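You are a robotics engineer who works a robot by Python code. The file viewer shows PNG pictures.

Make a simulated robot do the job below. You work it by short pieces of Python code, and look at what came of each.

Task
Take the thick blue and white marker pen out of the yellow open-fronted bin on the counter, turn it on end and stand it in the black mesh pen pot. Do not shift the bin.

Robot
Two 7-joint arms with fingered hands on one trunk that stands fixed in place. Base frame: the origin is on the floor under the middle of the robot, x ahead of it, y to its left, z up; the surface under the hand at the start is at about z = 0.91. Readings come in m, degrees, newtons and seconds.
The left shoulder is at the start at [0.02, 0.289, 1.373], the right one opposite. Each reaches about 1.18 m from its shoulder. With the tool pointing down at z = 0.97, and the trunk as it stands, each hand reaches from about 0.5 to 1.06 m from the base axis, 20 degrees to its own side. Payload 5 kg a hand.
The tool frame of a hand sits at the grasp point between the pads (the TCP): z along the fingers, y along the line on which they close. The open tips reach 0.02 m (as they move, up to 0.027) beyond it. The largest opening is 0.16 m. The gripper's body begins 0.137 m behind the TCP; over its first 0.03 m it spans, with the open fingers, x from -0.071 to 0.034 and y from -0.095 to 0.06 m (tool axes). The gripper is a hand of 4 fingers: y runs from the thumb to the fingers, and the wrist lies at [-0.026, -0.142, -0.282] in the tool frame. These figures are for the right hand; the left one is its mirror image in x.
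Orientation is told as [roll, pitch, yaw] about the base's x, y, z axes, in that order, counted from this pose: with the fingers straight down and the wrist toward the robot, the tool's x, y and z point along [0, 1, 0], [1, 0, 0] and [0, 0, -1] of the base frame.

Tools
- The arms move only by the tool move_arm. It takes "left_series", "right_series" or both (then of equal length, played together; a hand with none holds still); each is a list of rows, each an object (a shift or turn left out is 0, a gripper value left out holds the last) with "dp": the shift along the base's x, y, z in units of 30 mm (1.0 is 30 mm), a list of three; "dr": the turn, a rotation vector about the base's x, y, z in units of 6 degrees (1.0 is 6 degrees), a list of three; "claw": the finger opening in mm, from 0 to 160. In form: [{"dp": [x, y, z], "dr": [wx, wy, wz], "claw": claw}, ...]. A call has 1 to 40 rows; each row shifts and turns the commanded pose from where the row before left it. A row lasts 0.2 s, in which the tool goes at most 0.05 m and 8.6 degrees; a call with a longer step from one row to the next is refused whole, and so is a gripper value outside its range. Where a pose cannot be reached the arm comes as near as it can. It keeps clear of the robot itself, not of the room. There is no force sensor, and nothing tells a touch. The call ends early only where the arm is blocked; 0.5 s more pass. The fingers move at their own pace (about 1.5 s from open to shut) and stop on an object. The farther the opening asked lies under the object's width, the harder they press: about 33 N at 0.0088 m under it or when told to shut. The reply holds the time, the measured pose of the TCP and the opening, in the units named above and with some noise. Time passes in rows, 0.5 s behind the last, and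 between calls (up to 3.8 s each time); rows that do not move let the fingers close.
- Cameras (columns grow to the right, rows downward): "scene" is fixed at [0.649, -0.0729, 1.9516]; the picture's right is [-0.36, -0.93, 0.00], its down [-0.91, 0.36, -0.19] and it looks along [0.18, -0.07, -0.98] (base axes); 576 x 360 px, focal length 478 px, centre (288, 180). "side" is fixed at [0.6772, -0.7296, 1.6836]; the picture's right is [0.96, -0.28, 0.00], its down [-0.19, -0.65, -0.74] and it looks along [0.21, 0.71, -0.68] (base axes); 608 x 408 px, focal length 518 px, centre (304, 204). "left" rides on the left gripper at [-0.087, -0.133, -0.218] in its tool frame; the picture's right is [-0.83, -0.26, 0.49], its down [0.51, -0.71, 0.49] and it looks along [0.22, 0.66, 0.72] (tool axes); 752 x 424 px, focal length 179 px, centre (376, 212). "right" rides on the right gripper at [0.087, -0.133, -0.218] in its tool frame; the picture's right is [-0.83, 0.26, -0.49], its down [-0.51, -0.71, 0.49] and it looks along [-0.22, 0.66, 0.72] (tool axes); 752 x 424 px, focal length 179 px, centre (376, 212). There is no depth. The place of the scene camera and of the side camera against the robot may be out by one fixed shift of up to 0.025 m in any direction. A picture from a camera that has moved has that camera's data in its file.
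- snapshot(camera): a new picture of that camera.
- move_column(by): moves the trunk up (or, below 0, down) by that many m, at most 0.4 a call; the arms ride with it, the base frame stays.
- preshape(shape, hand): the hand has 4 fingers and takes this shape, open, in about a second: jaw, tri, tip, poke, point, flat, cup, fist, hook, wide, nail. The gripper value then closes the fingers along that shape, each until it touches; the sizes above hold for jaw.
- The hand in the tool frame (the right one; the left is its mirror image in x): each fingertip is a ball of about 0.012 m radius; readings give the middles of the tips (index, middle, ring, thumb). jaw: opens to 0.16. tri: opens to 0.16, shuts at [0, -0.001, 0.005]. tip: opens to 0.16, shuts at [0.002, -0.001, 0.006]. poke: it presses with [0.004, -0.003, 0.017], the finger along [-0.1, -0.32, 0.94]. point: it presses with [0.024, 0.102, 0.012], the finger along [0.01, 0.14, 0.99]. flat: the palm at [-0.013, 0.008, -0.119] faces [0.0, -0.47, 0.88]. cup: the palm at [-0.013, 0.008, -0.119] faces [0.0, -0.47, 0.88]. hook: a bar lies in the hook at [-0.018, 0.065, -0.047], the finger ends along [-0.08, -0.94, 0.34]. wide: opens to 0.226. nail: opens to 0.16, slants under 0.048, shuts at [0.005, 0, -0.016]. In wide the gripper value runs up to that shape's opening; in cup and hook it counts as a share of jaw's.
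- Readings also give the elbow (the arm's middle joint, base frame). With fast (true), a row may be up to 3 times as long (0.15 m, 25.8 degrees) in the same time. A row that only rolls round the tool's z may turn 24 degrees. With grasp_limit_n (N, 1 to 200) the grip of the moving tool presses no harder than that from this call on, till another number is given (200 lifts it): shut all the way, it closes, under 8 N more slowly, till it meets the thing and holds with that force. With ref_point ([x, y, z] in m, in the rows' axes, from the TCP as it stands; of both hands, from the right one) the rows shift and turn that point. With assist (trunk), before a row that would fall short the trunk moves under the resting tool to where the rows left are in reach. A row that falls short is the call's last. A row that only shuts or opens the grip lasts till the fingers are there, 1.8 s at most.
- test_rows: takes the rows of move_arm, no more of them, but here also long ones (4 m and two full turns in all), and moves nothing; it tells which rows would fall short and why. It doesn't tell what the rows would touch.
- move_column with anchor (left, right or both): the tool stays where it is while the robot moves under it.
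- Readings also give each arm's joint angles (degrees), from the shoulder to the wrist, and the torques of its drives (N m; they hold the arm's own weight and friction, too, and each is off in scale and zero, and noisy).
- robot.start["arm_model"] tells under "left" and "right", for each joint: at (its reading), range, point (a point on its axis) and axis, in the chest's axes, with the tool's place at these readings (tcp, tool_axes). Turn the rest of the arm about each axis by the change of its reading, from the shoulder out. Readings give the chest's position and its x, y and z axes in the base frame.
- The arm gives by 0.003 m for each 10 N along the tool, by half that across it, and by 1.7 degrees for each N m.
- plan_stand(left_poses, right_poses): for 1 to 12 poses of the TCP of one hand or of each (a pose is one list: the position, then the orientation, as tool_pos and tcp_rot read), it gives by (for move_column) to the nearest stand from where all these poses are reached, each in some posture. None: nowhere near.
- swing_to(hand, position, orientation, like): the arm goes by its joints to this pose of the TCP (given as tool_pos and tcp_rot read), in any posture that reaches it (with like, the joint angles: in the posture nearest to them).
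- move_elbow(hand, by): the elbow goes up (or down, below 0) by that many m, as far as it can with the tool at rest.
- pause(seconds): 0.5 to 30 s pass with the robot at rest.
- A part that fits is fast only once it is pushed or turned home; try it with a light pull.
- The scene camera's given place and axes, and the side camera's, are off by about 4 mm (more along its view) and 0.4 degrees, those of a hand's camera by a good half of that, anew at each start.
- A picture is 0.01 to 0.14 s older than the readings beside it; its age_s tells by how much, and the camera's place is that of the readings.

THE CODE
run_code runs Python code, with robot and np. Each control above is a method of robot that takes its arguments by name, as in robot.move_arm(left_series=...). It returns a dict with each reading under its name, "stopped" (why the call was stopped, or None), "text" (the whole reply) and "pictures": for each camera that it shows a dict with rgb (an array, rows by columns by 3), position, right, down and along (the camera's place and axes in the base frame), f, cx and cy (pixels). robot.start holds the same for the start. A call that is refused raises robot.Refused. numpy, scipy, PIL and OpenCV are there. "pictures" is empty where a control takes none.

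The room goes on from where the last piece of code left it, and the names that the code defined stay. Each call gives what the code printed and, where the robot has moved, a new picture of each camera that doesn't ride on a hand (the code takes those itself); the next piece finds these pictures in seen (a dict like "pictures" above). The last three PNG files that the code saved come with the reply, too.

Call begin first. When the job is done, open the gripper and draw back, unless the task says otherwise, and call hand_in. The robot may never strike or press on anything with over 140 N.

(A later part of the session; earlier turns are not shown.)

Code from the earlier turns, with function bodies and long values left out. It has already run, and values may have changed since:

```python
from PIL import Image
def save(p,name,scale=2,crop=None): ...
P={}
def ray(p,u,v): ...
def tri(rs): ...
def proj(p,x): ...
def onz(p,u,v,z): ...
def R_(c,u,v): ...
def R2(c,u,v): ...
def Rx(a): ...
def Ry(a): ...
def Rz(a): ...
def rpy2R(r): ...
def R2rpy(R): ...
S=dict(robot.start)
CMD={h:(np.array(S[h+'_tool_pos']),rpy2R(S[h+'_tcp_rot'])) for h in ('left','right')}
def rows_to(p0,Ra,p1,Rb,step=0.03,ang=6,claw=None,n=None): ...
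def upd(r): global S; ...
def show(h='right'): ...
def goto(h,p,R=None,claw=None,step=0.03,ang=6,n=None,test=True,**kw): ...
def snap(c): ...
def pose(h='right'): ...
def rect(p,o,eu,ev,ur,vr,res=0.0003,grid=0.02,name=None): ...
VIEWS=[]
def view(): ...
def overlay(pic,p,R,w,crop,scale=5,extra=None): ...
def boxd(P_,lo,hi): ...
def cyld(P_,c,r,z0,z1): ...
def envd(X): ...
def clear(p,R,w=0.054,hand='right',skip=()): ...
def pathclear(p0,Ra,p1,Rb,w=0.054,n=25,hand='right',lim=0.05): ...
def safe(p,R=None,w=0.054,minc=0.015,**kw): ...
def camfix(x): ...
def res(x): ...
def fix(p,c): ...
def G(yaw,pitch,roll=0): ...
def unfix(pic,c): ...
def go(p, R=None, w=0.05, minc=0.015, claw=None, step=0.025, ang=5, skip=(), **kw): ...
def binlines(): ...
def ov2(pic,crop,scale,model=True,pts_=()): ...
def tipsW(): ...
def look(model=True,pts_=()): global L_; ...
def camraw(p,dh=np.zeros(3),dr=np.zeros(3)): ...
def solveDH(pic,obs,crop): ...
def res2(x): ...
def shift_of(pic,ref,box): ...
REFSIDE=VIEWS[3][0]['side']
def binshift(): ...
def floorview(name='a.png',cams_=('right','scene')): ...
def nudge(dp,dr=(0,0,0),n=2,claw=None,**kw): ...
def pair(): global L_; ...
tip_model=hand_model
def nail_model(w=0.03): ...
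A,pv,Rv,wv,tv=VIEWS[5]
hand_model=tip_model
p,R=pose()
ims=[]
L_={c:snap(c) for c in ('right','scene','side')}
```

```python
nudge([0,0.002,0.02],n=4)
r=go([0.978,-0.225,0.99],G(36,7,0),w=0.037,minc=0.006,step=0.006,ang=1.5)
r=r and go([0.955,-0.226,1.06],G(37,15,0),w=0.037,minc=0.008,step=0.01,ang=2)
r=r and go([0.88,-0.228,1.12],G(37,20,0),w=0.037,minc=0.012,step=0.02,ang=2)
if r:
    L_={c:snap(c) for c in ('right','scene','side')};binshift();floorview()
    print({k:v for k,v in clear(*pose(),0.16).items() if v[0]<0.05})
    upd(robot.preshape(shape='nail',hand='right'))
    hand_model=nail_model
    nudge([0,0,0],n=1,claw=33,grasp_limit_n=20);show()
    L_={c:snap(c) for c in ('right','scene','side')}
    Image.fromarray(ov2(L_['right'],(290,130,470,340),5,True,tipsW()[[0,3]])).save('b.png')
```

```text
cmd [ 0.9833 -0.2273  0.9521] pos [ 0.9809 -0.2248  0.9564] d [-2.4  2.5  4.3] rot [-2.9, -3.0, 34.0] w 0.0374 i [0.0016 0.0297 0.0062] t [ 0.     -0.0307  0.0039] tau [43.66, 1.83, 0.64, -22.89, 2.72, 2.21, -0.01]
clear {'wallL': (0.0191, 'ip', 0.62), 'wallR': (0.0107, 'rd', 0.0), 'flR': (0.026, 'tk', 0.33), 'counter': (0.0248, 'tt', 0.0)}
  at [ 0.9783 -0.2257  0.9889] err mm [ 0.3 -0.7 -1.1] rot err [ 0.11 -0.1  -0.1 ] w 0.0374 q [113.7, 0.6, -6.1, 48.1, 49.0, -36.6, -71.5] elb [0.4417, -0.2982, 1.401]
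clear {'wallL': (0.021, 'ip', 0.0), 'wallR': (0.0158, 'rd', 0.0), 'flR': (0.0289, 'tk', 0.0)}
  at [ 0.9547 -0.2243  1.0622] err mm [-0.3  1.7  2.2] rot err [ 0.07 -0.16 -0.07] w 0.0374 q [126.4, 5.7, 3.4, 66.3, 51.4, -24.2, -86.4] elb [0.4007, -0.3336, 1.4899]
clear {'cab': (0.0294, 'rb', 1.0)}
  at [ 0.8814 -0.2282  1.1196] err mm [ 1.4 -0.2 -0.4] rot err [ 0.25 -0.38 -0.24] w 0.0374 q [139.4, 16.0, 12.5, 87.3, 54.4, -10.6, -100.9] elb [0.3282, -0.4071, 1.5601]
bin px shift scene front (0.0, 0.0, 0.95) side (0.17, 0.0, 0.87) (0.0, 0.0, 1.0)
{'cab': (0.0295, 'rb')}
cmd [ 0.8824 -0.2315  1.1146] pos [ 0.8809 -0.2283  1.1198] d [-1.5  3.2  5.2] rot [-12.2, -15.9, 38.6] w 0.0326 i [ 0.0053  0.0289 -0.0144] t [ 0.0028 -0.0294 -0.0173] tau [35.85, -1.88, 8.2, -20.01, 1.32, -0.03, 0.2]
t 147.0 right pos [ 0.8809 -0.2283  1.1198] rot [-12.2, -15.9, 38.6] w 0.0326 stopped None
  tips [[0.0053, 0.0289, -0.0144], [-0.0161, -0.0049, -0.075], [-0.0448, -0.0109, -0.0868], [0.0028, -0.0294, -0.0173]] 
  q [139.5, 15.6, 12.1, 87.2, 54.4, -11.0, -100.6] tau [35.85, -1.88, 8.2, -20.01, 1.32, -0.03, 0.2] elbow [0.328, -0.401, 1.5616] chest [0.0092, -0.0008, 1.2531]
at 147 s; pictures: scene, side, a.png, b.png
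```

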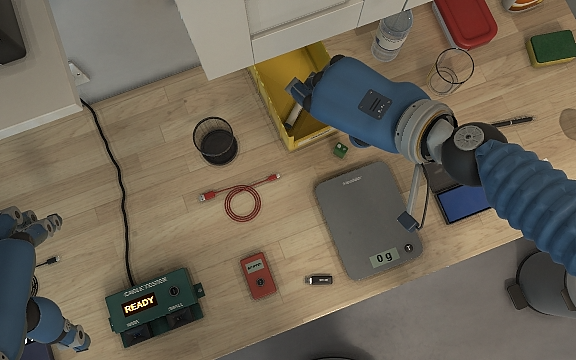

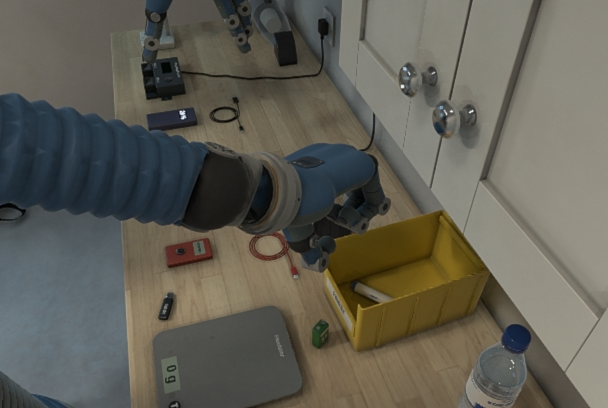

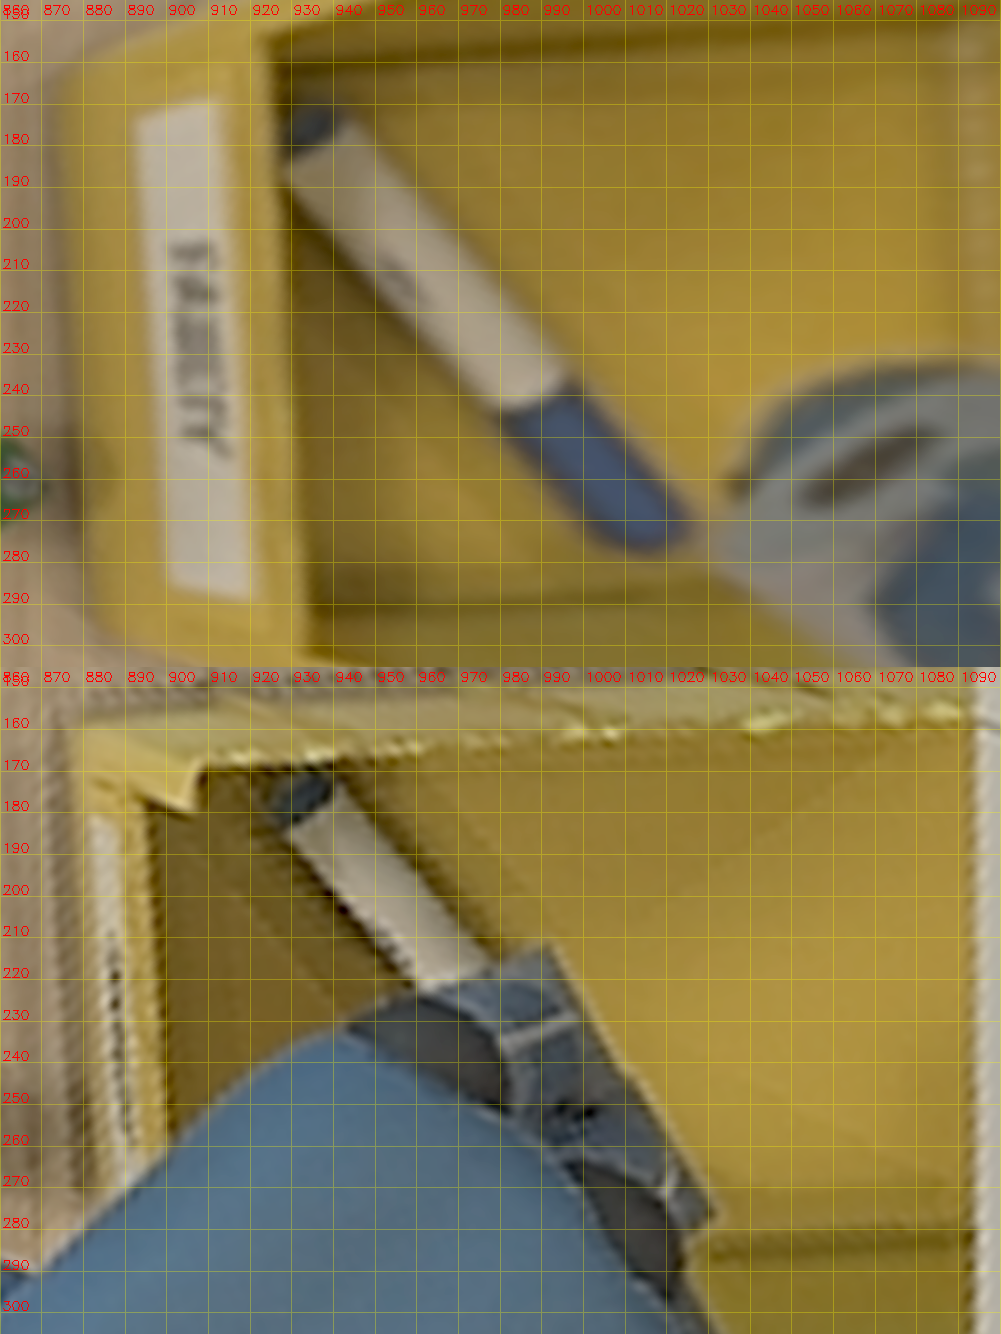

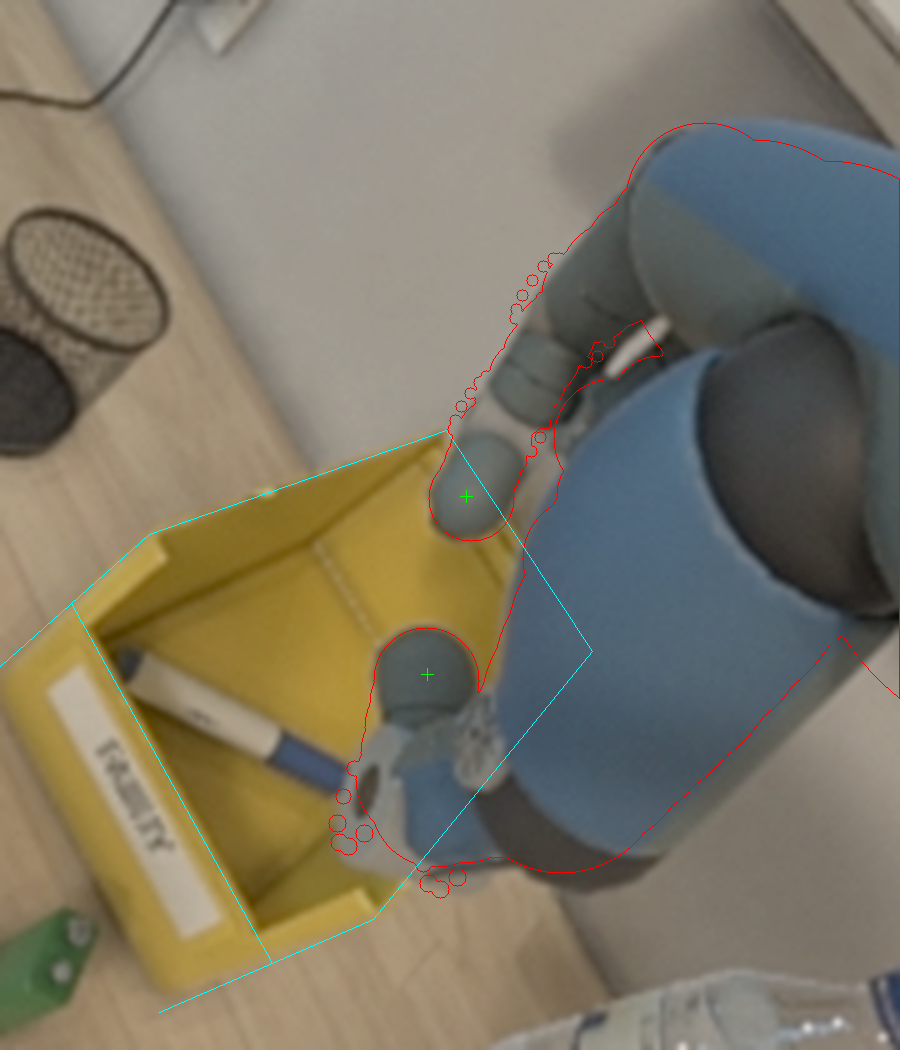

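```python
Rn=G(36.5,3.5,0)
for y in (-0.225,-0.227,-0.229): print(y,{k:v for k,v in clear([0.979,y,0.911],Rn,0.033).items() if v[0]<0.025})
r=go([0.955,-0.227,1.05],G(36.5,13,0),w=0.033,minc=0.012,step=0.02,ang=2)
r=r and go([0.975,-0.2265,0.995],G(36.5,7,0),w=0.033,minc=0.006,step=0.007,ang=1)
r=r and go([0.979,-0.2265,0.955],Rn,w=0.033,minc=0.005,step=0.005,ang=1)
look(pts_=[[0.9757,-0.2245,0.9225]]);binshift();print({k:v for k,v in clear(*pose(),0.033).items() if v[0]<0.03});print(tipsW()[[0,3]],CMD['right'][0])
```

```text
-0.225 {'wallL': (0.0053, 'ip'), 'wallR': (0.0072, 'p2-p4'), 'lip': (0.014, 'tk'), 'flR': (0.0207, 'tk'), 'counter': (0.0013, 'tt')}
-0.227 {'wallL': (0.0073, 'ip'), 'wallR': (0.0059, 'p2-p4'), 'lip': (0.0139, 'tk'), 'flR': (0.0194, 'tk'), 'counter': (0.0013, 'tt')}
-0.229 {'wallL': (0.0093, 'ip'), 'wallR': (0.0047, 'p2-p4'), 'lip': (0.0138, 'tk'), 'flR': (0.0182, 'tk'), 'counter': (0.0013, 'tt')}
clear {'wallR': (0.0263, 'td', 1.0), 'flR': (0.0236, 'td', 1.0), 'cab': (0.0292, 'rb', 0.0)}
  at [ 0.9544 -0.225   1.0516] err mm [-0.6  2.   1.6] rot err [ 0.    0.03 -0.01] w 0.0333 q [124.9, 4.4, 1.0, 63.9, 50.8, -27.3, -82.9] elb [0.4047, -0.3233, 1.4797]
clear {'wallL': (0.0164, 'ip', 1.0), 'wallR': (0.0139, 'td', 1.0), 'lip': (0.0274, 'td', 1.0), 'flR': (0.0159, 'td', 0.5)}
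  at [ 0.9733 -0.2306  0.9905] err mm [-1.7 -4.1 -4.5] rot err [0.29 0.24 0.13] w 0.0333 q [114.3, 1.1, -5.8, 48.7, 48.7, -37.4, -72.3] elb [0.444, -0.2974, 1.4066]
clear {'wallL': (0.0068, 'ip', 1.0), 'wallR': (0.0074, 'rd', 0.46), 'lip': (0.0155, 'td', 0.71), 'flR': (0.0174, 'tk', 0.58)}
  at [ 0.98   -0.2256  0.957 ] err mm [1.  0.9 2. ] rot err [ 0.2   0.04 -0.04] w 0.0333 q [107.6, 0.3, -8.4, 38.9, 46.3, -42.6, -65.6] elb [0.4561, -0.299, 1.3563]
bin px shift scene front (0.0, 0.0, 0.95) side (0.33, 1.0, 0.73) (0.0, 0.0, 0.99)
{'wallL': (0.0062, 'ip'), 'wallR': (0.0099, 'rd'), 'lip': (0.0179, 'td'), 'flR': (0.021, 'tk')}
[[ 0.99918872 -0.20421757  0.97266029]
 [ 0.95293397 -0.24132514  0.97224008]] [ 0.9828 -0.2276  0.9527]
at 154 s; pictures: scene, side, a.png, b.png, c.png
```

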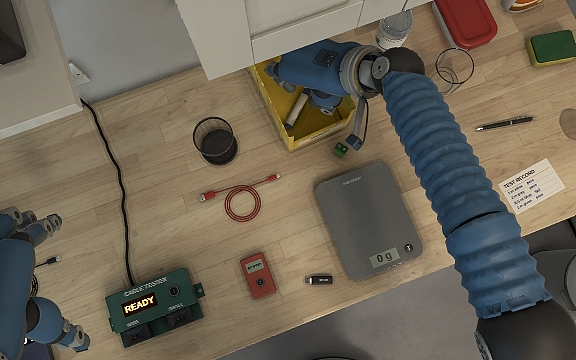

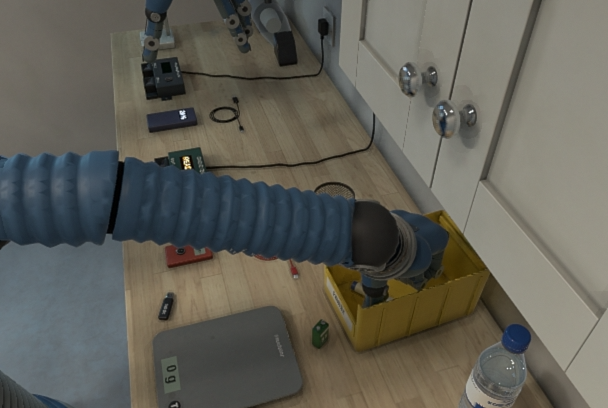

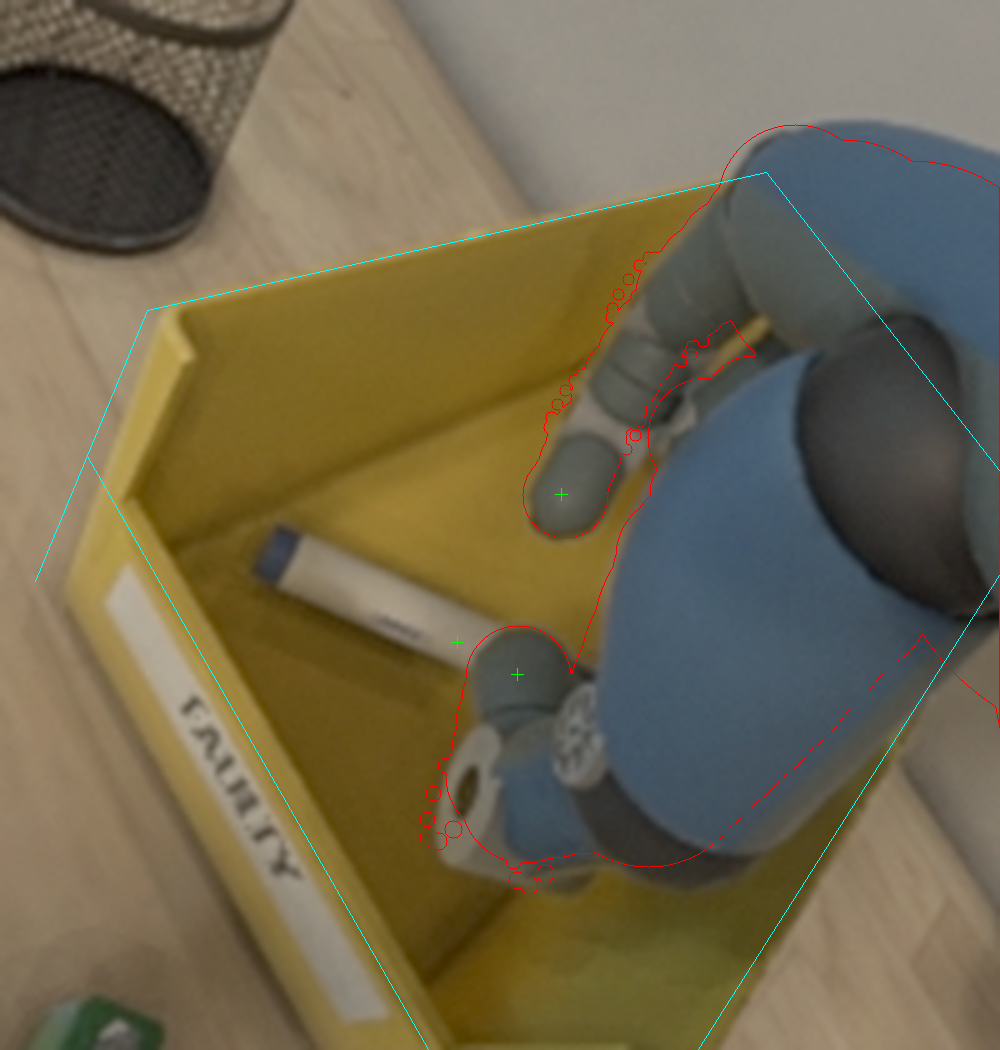

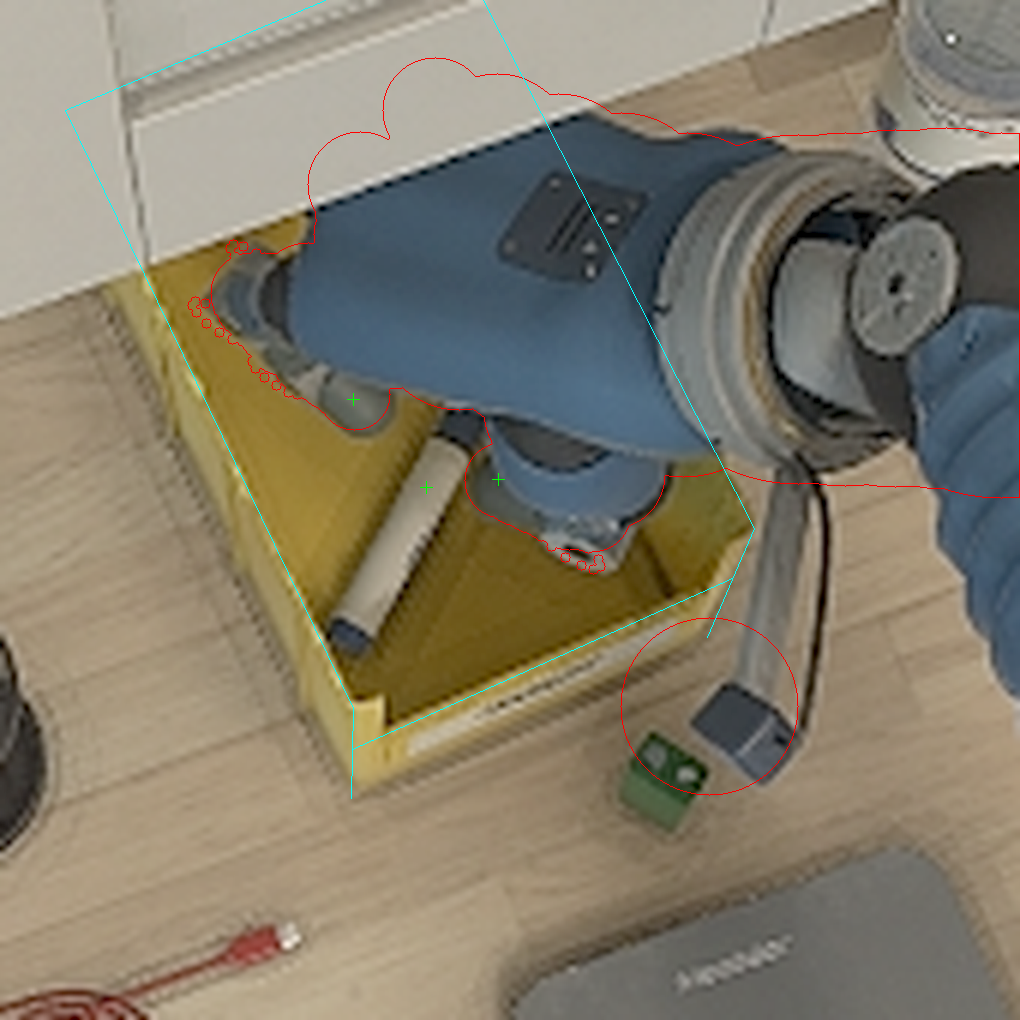

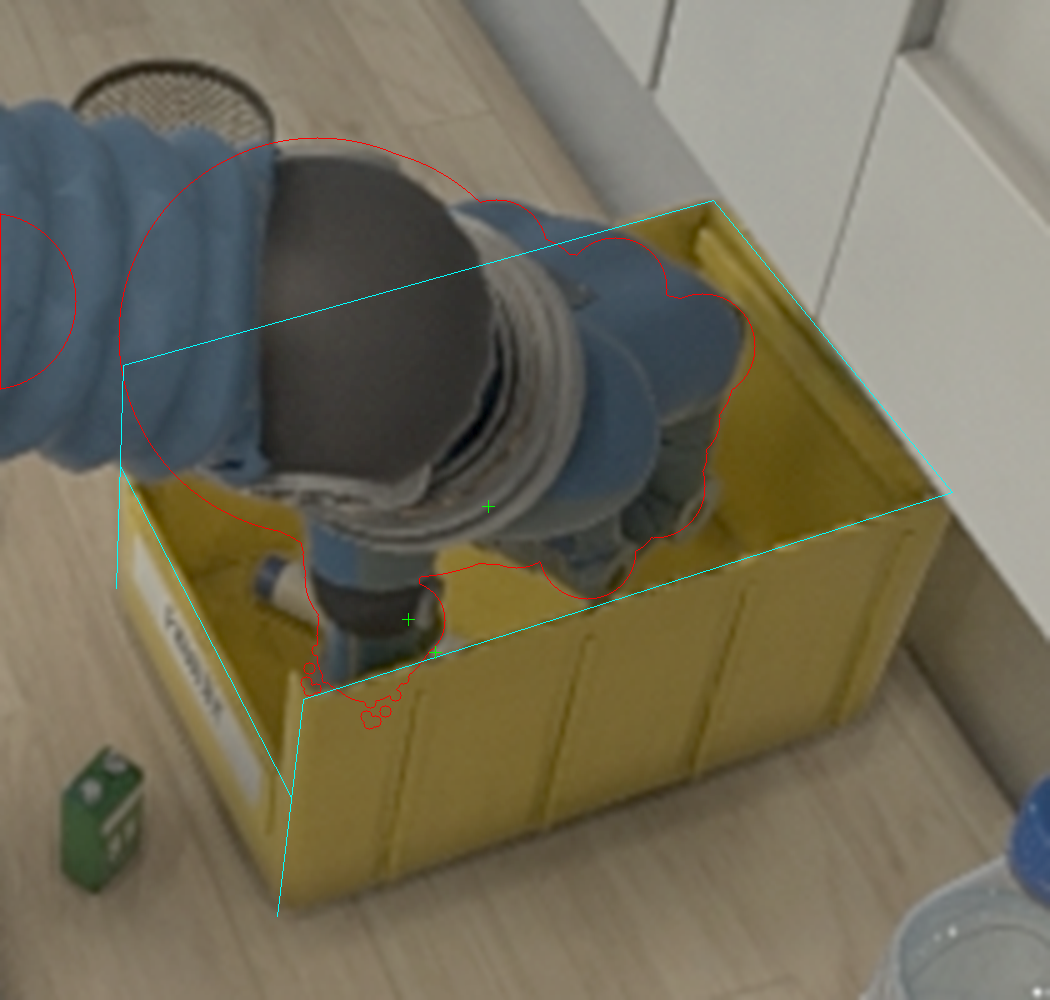

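```python
def binok():
    sh=shift_of(L_['side'],REFSIDE,(455,295,485,322));s2=shift_of(L_['scene'],P['scene'],(283,136,312,155))
    return not(abs(sh[0])+abs(sh[1])>0.6 or (s2[2]>0.8 and abs(s2[0])+abs(s2[1])>0.5))
for dz,dx,dy in ((-0.014,-0.001,-0.0005),(-0.012,0,0),(-0.007,0,0),(-0.005,0,0)):
    nudge([dx,dy,dz],n=4)
    im=pair()
    if not binok(): print('bin moved?');break
look(model=False);print(tipsW()[[0,3]])
```

```text
cmd [ 0.9818 -0.2281  0.9387] pos [ 0.9784 -0.2266  0.9447] d [-3.4  1.5  6. ] rot [-1.9, -2.9, 36.5] w 0.0333 i [ 0.0053  0.0289 -0.0144] t [ 0.0029 -0.0303 -0.0169] tau [43.9, 2.24, 0.75, -21.88, 3.3, 2.22, 0.06]
bin px shift scene front (0.0, 0.0, 0.96) side (0.5, 1.17, 0.71) (0.0, 0.0, 0.99)
cmd [ 0.9818 -0.2281  0.9267] pos [ 0.9802 -0.2271  0.9311] d [-1.6  1.   4.4] rot [-1.9, -2.9, 36.5] w 0.0333 i [ 0.0053  0.0289 -0.0144] t [ 0.0029 -0.0303 -0.0169] tau [45.95, 1.98, 0.69, -21.76, 3.2, 2.16, 0.02]
bin px shift scene front (0.0, 0.0, 0.96) side (0.5, 1.5, 0.68) (0.0, 0.0, 0.99)
cmd [ 0.9818 -0.2281  0.9197] pos [ 0.9791 -0.2259  0.9253] d [-2.7  2.2  5.6] rot [-1.8, -2.9, 36.7] w 0.0333 i [ 0.0053  0.0289 -0.0144] t [ 0.0029 -0.0303 -0.0169] tau [45.7, 0.64, -0.51, -22.7, 3.11, 1.96, 0.26]
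bin px shift scene front (0.0, 0.0, 0.96) side (0.5, 1.5, 0.68) (0.0, 0.0, 0.99)
cmd [ 0.9818 -0.2281  0.9147] pos [ 0.9802 -0.2263  0.9199] d [-1.6  1.8  5.2] rot [-1.9, -2.9, 36.6] w 0.0333 i [ 0.0053  0.0289 -0.0144] t [ 0.0029 -0.0303 -0.0169] tau [45.28, 0.41, -0.33, -22.75, 3.32, 2.07, 0.1]
bin px shift scene front (0.0, 0.0, 0.96) side (0.67, 1.67, 0.68) (0.0, 0.0, 0.99)
[[ 0.99935137 -0.20488411  0.93556029]
 [ 0.95316146 -0.24207235  0.93514008]]
at 158 s; pictures: scene, side, a.png, b.png, c.png
```

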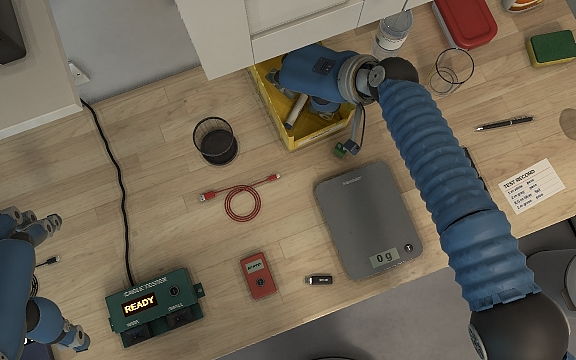

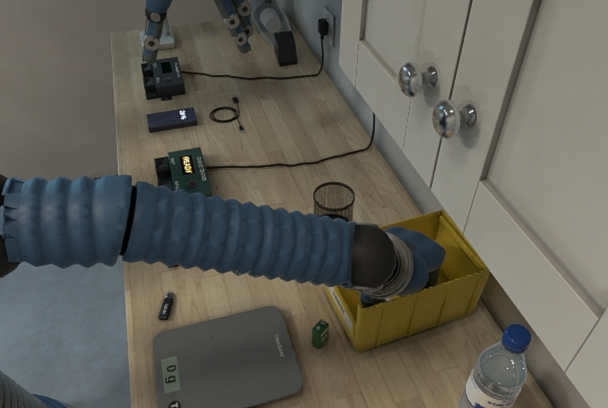

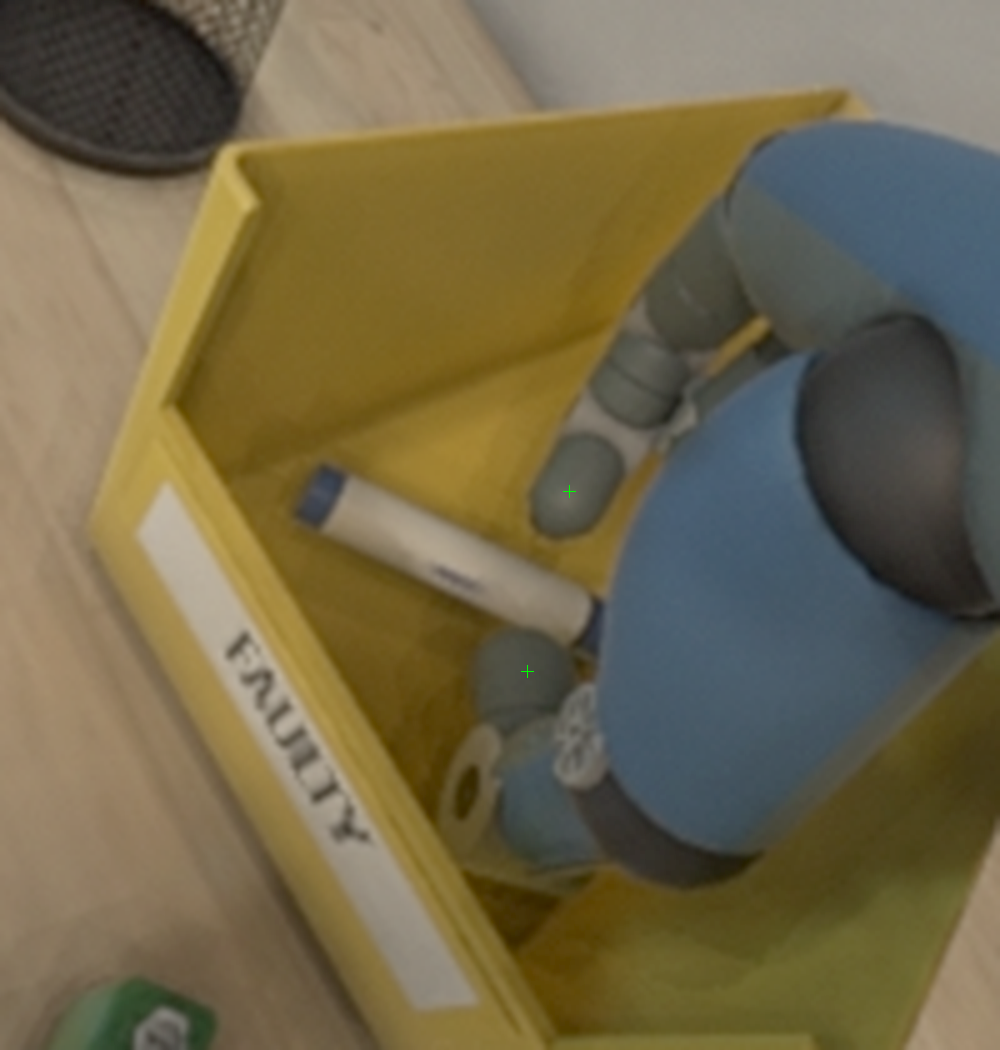

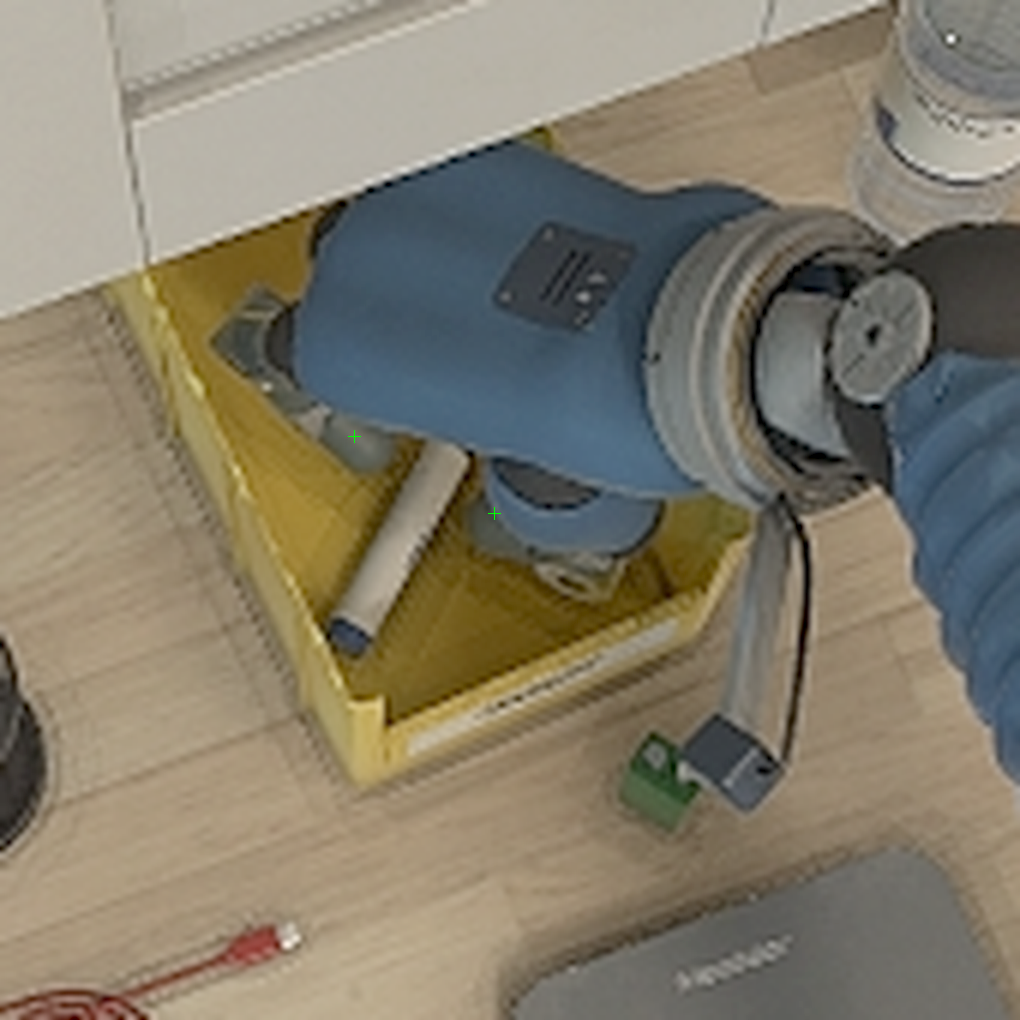

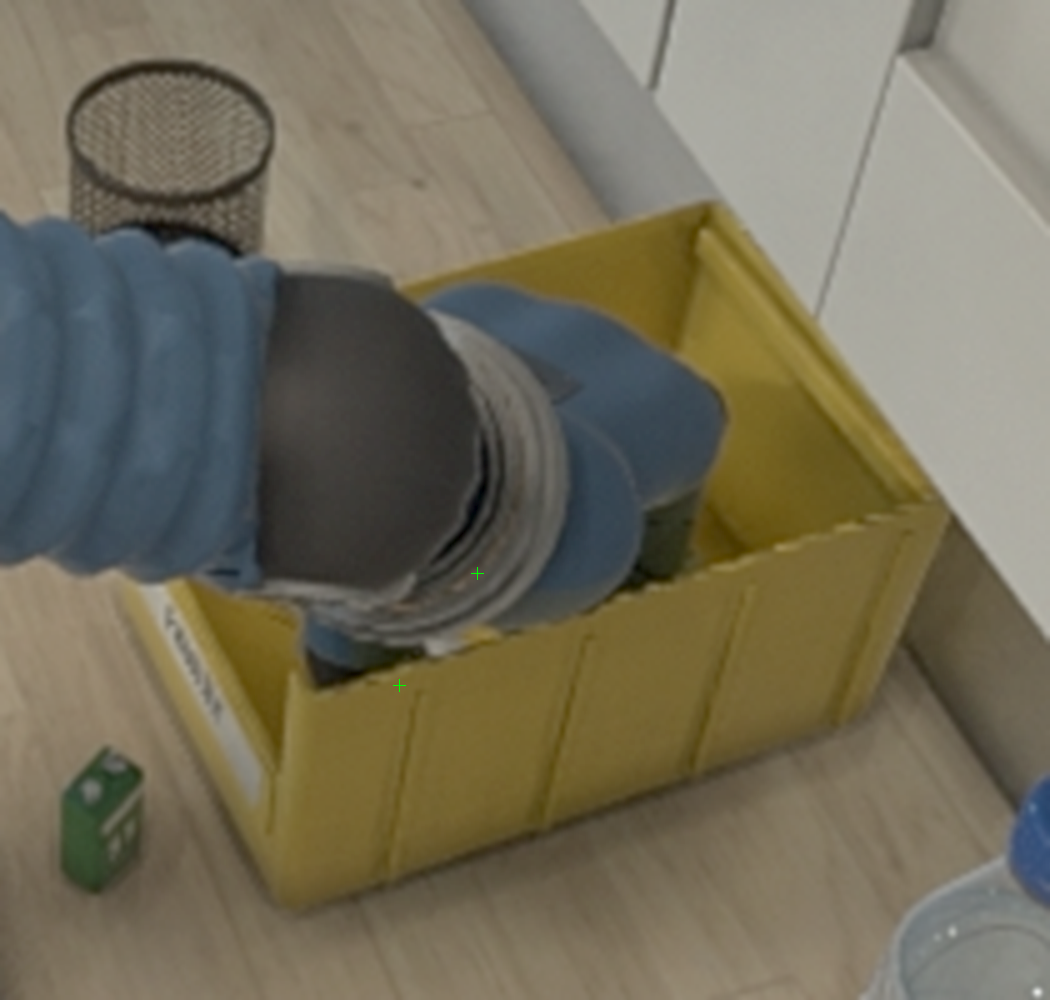

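```python
t0=np.array(S['right_fingertips']);hit=False
for i in range(8):
    nudge([0,0,-0.0025 if i==0 else -0.0012],n=2)
    t=np.array(S['right_fingertips']);tau=np.array(S['right_joint torques'])
    im=pair()
    if not binok(): print('bin moved?');break
    if np.abs(t-t0).max()>1e-4 or (tau[4]+tau[5])<5.3-0.6: print('contact?');hit=True;break
Image.fromarray(im).save('a.png');print(tipsW()[[0,3]])
```

```text
cmd [ 0.9818 -0.2281  0.9122] pos [ 0.9798 -0.2269  0.9186] d [-2.   1.2  6.4] rot [-1.9, -2.9, 36.8] w 0.0333 i [ 0.0053  0.0289 -0.0144] t [ 0.0029 -0.0303 -0.0169] tau [45.57, 1.77, 0.79, -21.93, 3.31, 1.88, 0.14]
bin px shift scene front (0.0, 0.0, 0.96) side (0.5, 1.67, 0.67) (0.0, 0.0, 0.99)
cmd [ 0.9818 -0.2281  0.911 ] pos [ 0.9801 -0.2261  0.9166] d [-1.7  2.   5.6] rot [-1.9, -2.8, 36.6] w 0.0333 i [ 0.0053  0.0289 -0.0144] t [ 0.0029 -0.0303 -0.0169] tau [44.92, 1.4, 0.85, -21.47, 3.24, 1.92, 0.14]
bin px shift scene front (0.0, 0.0, 0.96) side (0.67, 1.67, 0.67) (0.0, -0.17, 0.99)
cmd [ 0.9818 -0.2281  0.9098] pos [ 0.9796 -0.2262  0.9158] d [-2.2  1.9  6. ] rot [-1.9, -2.9, 36.8] w 0.0333 i [ 0.0053  0.0289 -0.0144] t [ 0.0029 -0.0303 -0.0169] tau [45.55, 2.19, 0.79, -21.35, 3.35, 2.01, 0.0]
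bin px shift scene front (0.0, 0.0, 0.96) side (0.5, 1.67, 0.67) (0.0, 0.0, 0.99)
cmd [ 0.9818 -0.2281  0.9086] pos [ 0.9802 -0.2259  0.9137] d [-1.6  2.2  5.1] rot [-1.9, -2.9, 36.6] w 0.0333 i [ 0.0053  0.0289 -0.0144] t [ 0.0029 -0.0303 -0.0169] tau [44.92, 1.5, 0.61, -22.32, 3.24, 2.07, 0.1]
bin px shift scene front (0.0, 0.0, 0.96) side (0.5, 1.67, 0.67) (0.0, 0.0, 0.99)
cmd [ 0.9818 -0.2281  0.9074] pos [ 0.9803 -0.2245  0.9132] d [-1.5  3.6  5.8] rot [-1.9, -2.9, 36.6] w 0.0333 i [ 0.0053  0.0289 -0.0144] t [ 0.0029 -0.0303 -0.0169] tau [44.4, 1.38, 0.88, -21.43, 3.38, 1.91, 0.03]
bin px shift scene front (0.0, 0.0, 0.96) side (0.67, 1.67, 0.67) (0.0, -0.17, 0.99)
cmd [ 0.9818 -0.2281  0.9062] pos [ 0.9792 -0.2255  0.9134] d [-2.6  2.6  7.2] rot [-1.9, -2.9, 36.6] w 0.0336 i [ 0.0053  0.0289 -0.0144] t [ 0.0029 -0.0303 -0.0169] tau [44.69, 1.6, 0.84, -21.09, 2.87, 1.85, 0.11]
bin px shift scene front (0.0, 0.0, 0.96) side (0.67, 1.67, 0.66) (0.0, -0.17, 0.99)
cmd [ 0.9818 -0.2281  0.905 ] pos [ 0.9791 -0.2257  0.913 ] d [-2.7  2.4  8. ] rot [-2.0, -2.8, 36.6] w 0.0337 i [ 0.0053  0.0289 -0.0144] t [ 0.0035 -0.0305 -0.0167] tau [42.72, 1.94, 2.09, -20.65, 2.84, 1.86, 0.19]
bin px shift scene front (0.0, 0.0, 0.96) side (0.67, 1.67, 0.66) (0.0, -0.17, 0.99)
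contact?
[[ 0.99825889 -0.20424764  0.92860106]
 [ 0.95156055 -0.24106964  0.92805798]]
at 163 s; pictures: scene, side, a.png
```

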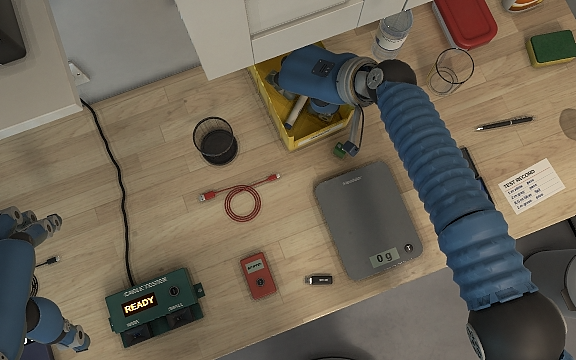

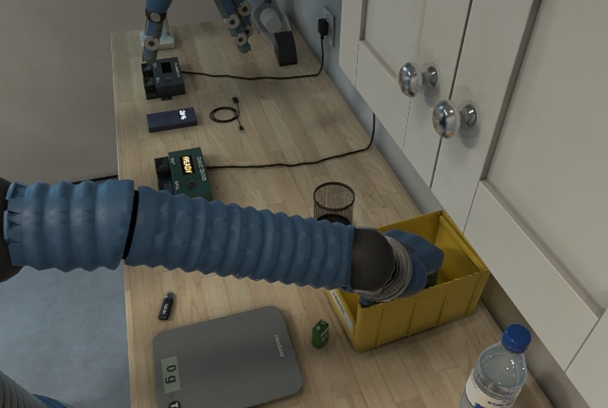

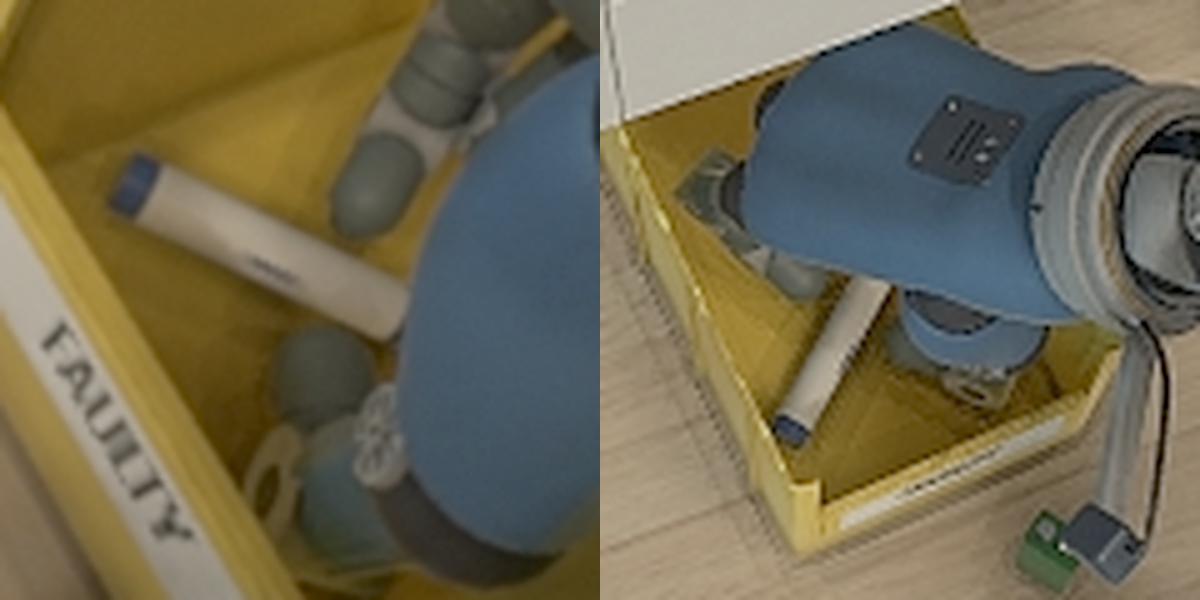

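```python
nudge([0,0,0.0018],n=2)
nudge([0,0,0],n=1,claw=0,grasp_limit_n=5)
nudge([0,0,0],n=2)
ims=[pair()]
nudge([0,0,0.012],n=3)
upd(robot.pause(seconds=1.0));show()
ims.append(pair())
Image.fromarray(np.vstack(ims)).save('a.png')
```

```text
cmd [ 0.9818 -0.2281  0.9068] pos [ 0.9809 -0.2259  0.9112] d [-0.9  2.2  4.4] rot [-2.0, -2.8, 36.6] w 0.0335 i [ 0.0053  0.0289 -0.0144] t [ 0.0035 -0.0305 -0.0167] tau [44.6, 1.46, 0.34, -20.76, 3.07, 1.95, 0.02]
cmd [ 0.9818 -0.2281  0.9068] pos [ 0.9812 -0.2252  0.9111] d [-0.6  2.9  4.3] rot [-1.9, -3.0, 36.6] w 0.015 i [ 0.0064  0.0178 -0.0148] t [ 0.0029 -0.0218 -0.0168] tau [43.86, 0.49, 0.95, -20.58, 2.91, 1.67, 0.04]
cmd [ 0.9818 -0.2281  0.9068] pos [ 0.981  -0.2257  0.9116] d [-0.8  2.4  4.8] rot [-1.9, -3.0, 36.6] w 0.0092 i [ 0.0075  0.017  -0.015 ] t [ 0.0029 -0.0217 -0.0167] tau [43.4, 1.57, 1.49, -21.17, 2.79, 1.69, 0.15]
bin px shift scene front (0.0, 0.0, 0.96) side (0.5, 1.67, 0.66) (0.0, -0.17, 0.99)
cmd [ 0.9818 -0.2281  0.9188] pos [ 0.9798 -0.2256  0.9249] d [-2.   2.5  6.1] rot [-1.9, -3.0, 36.6] w 0.009 i [ 0.0069  0.0156 -0.0142] t [ 0.0029 -0.0217 -0.0167] tau [44.76, 1.65, 1.41, -22.22, 3.0, 1.7, 0.05]
t 167.8 right pos [ 0.9793 -0.226   0.9254] rot [-1.9, -3.0, 36.6] w 0.009 stopped None
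  tips [[0.0069, 0.0156, -0.0142], [-0.0155, -0.0055, -0.0893], [-0.0454, -0.009, -0.0997], [0.0029, -0.0217, -0.0167]] 
  q [105.2, 0.9, -6.8, 38.5, 46.0, -40.6, -67.0] tau [45.6, 1.44, 1.11, -21.79, 3.12, 1.87, 0.22] elbow [0.4587, -0.2978, 1.3376] chest [0.0103, -0.0003, 1.2524]
bin px shift scene front (0.0, 0.0, 0.96) side (0.5, 1.5, 0.67) (0.0, 0.0, 0.99)
at 168 s; pictures: scene, side, a.png
```

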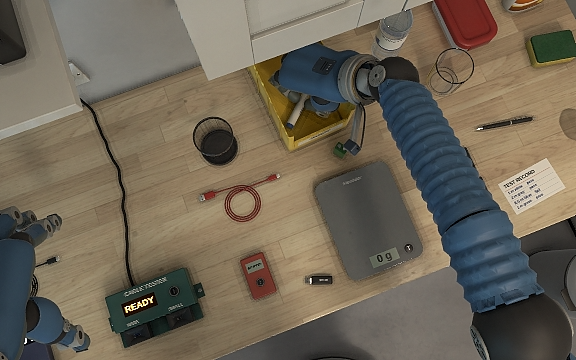

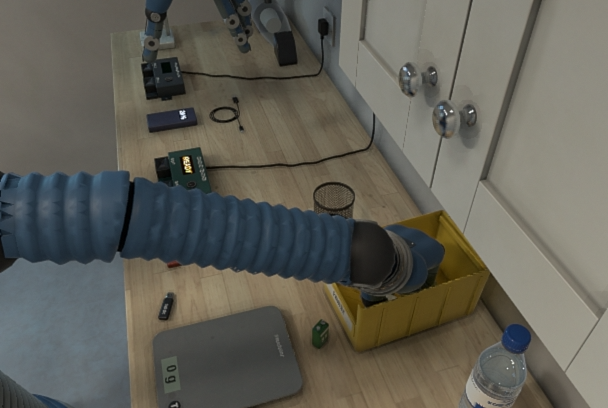

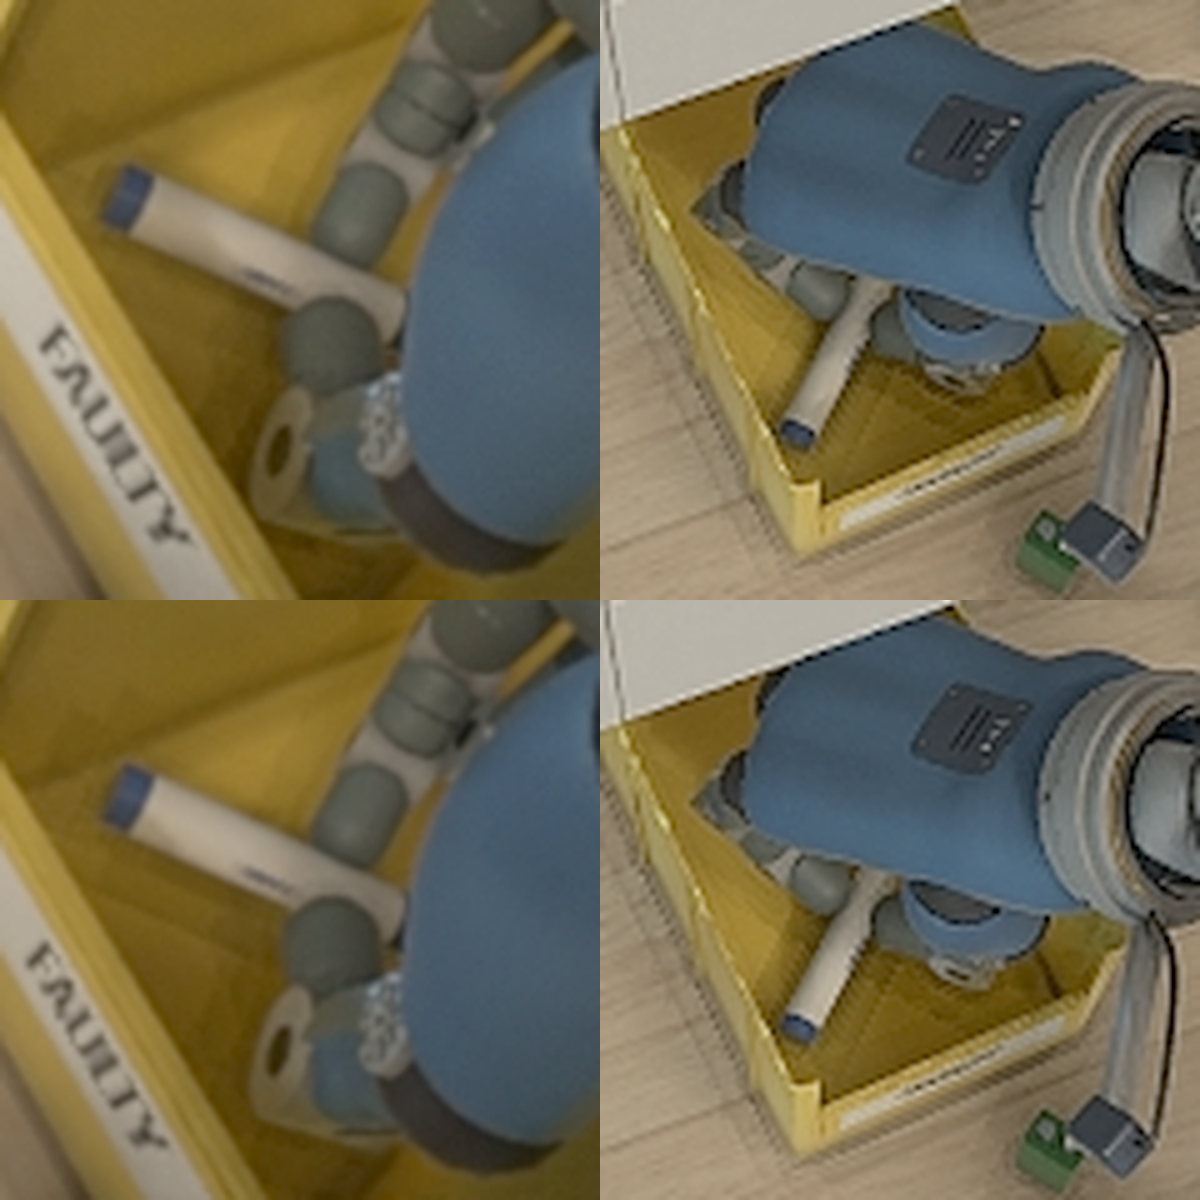

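```python
a=ov2(L_['right'],(320,210,410,290),10,False)
for k in range(4):
    upd(robot.pause(seconds=3.0));print(S['time'],S['right_grip_width'],S['right_fingertips'][0],S['right_fingertips'][3])
L_={c:snap(c) for c in ('right','scene','side')}
b=ov2(L_['right'],(320,210,410,290),10,False)
Image.fromarray(np.hstack([a,b])).save('a.png')
```

```text
170.8 0.009 [0.0069, 0.0156, -0.0142] [0.0029, -0.0217, -0.0167]
173.8 0.009 [0.0069, 0.0156, -0.0142] [0.0029, -0.0217, -0.0167]
176.8 0.009 [0.0069, 0.0156, -0.0142] [0.0029, -0.0217, -0.0167]
179.8 0.009 [0.0069, 0.0156, -0.0142] [0.0029, -0.0217, -0.0167]
at 180 s; pictures: scene, side, a.png
```

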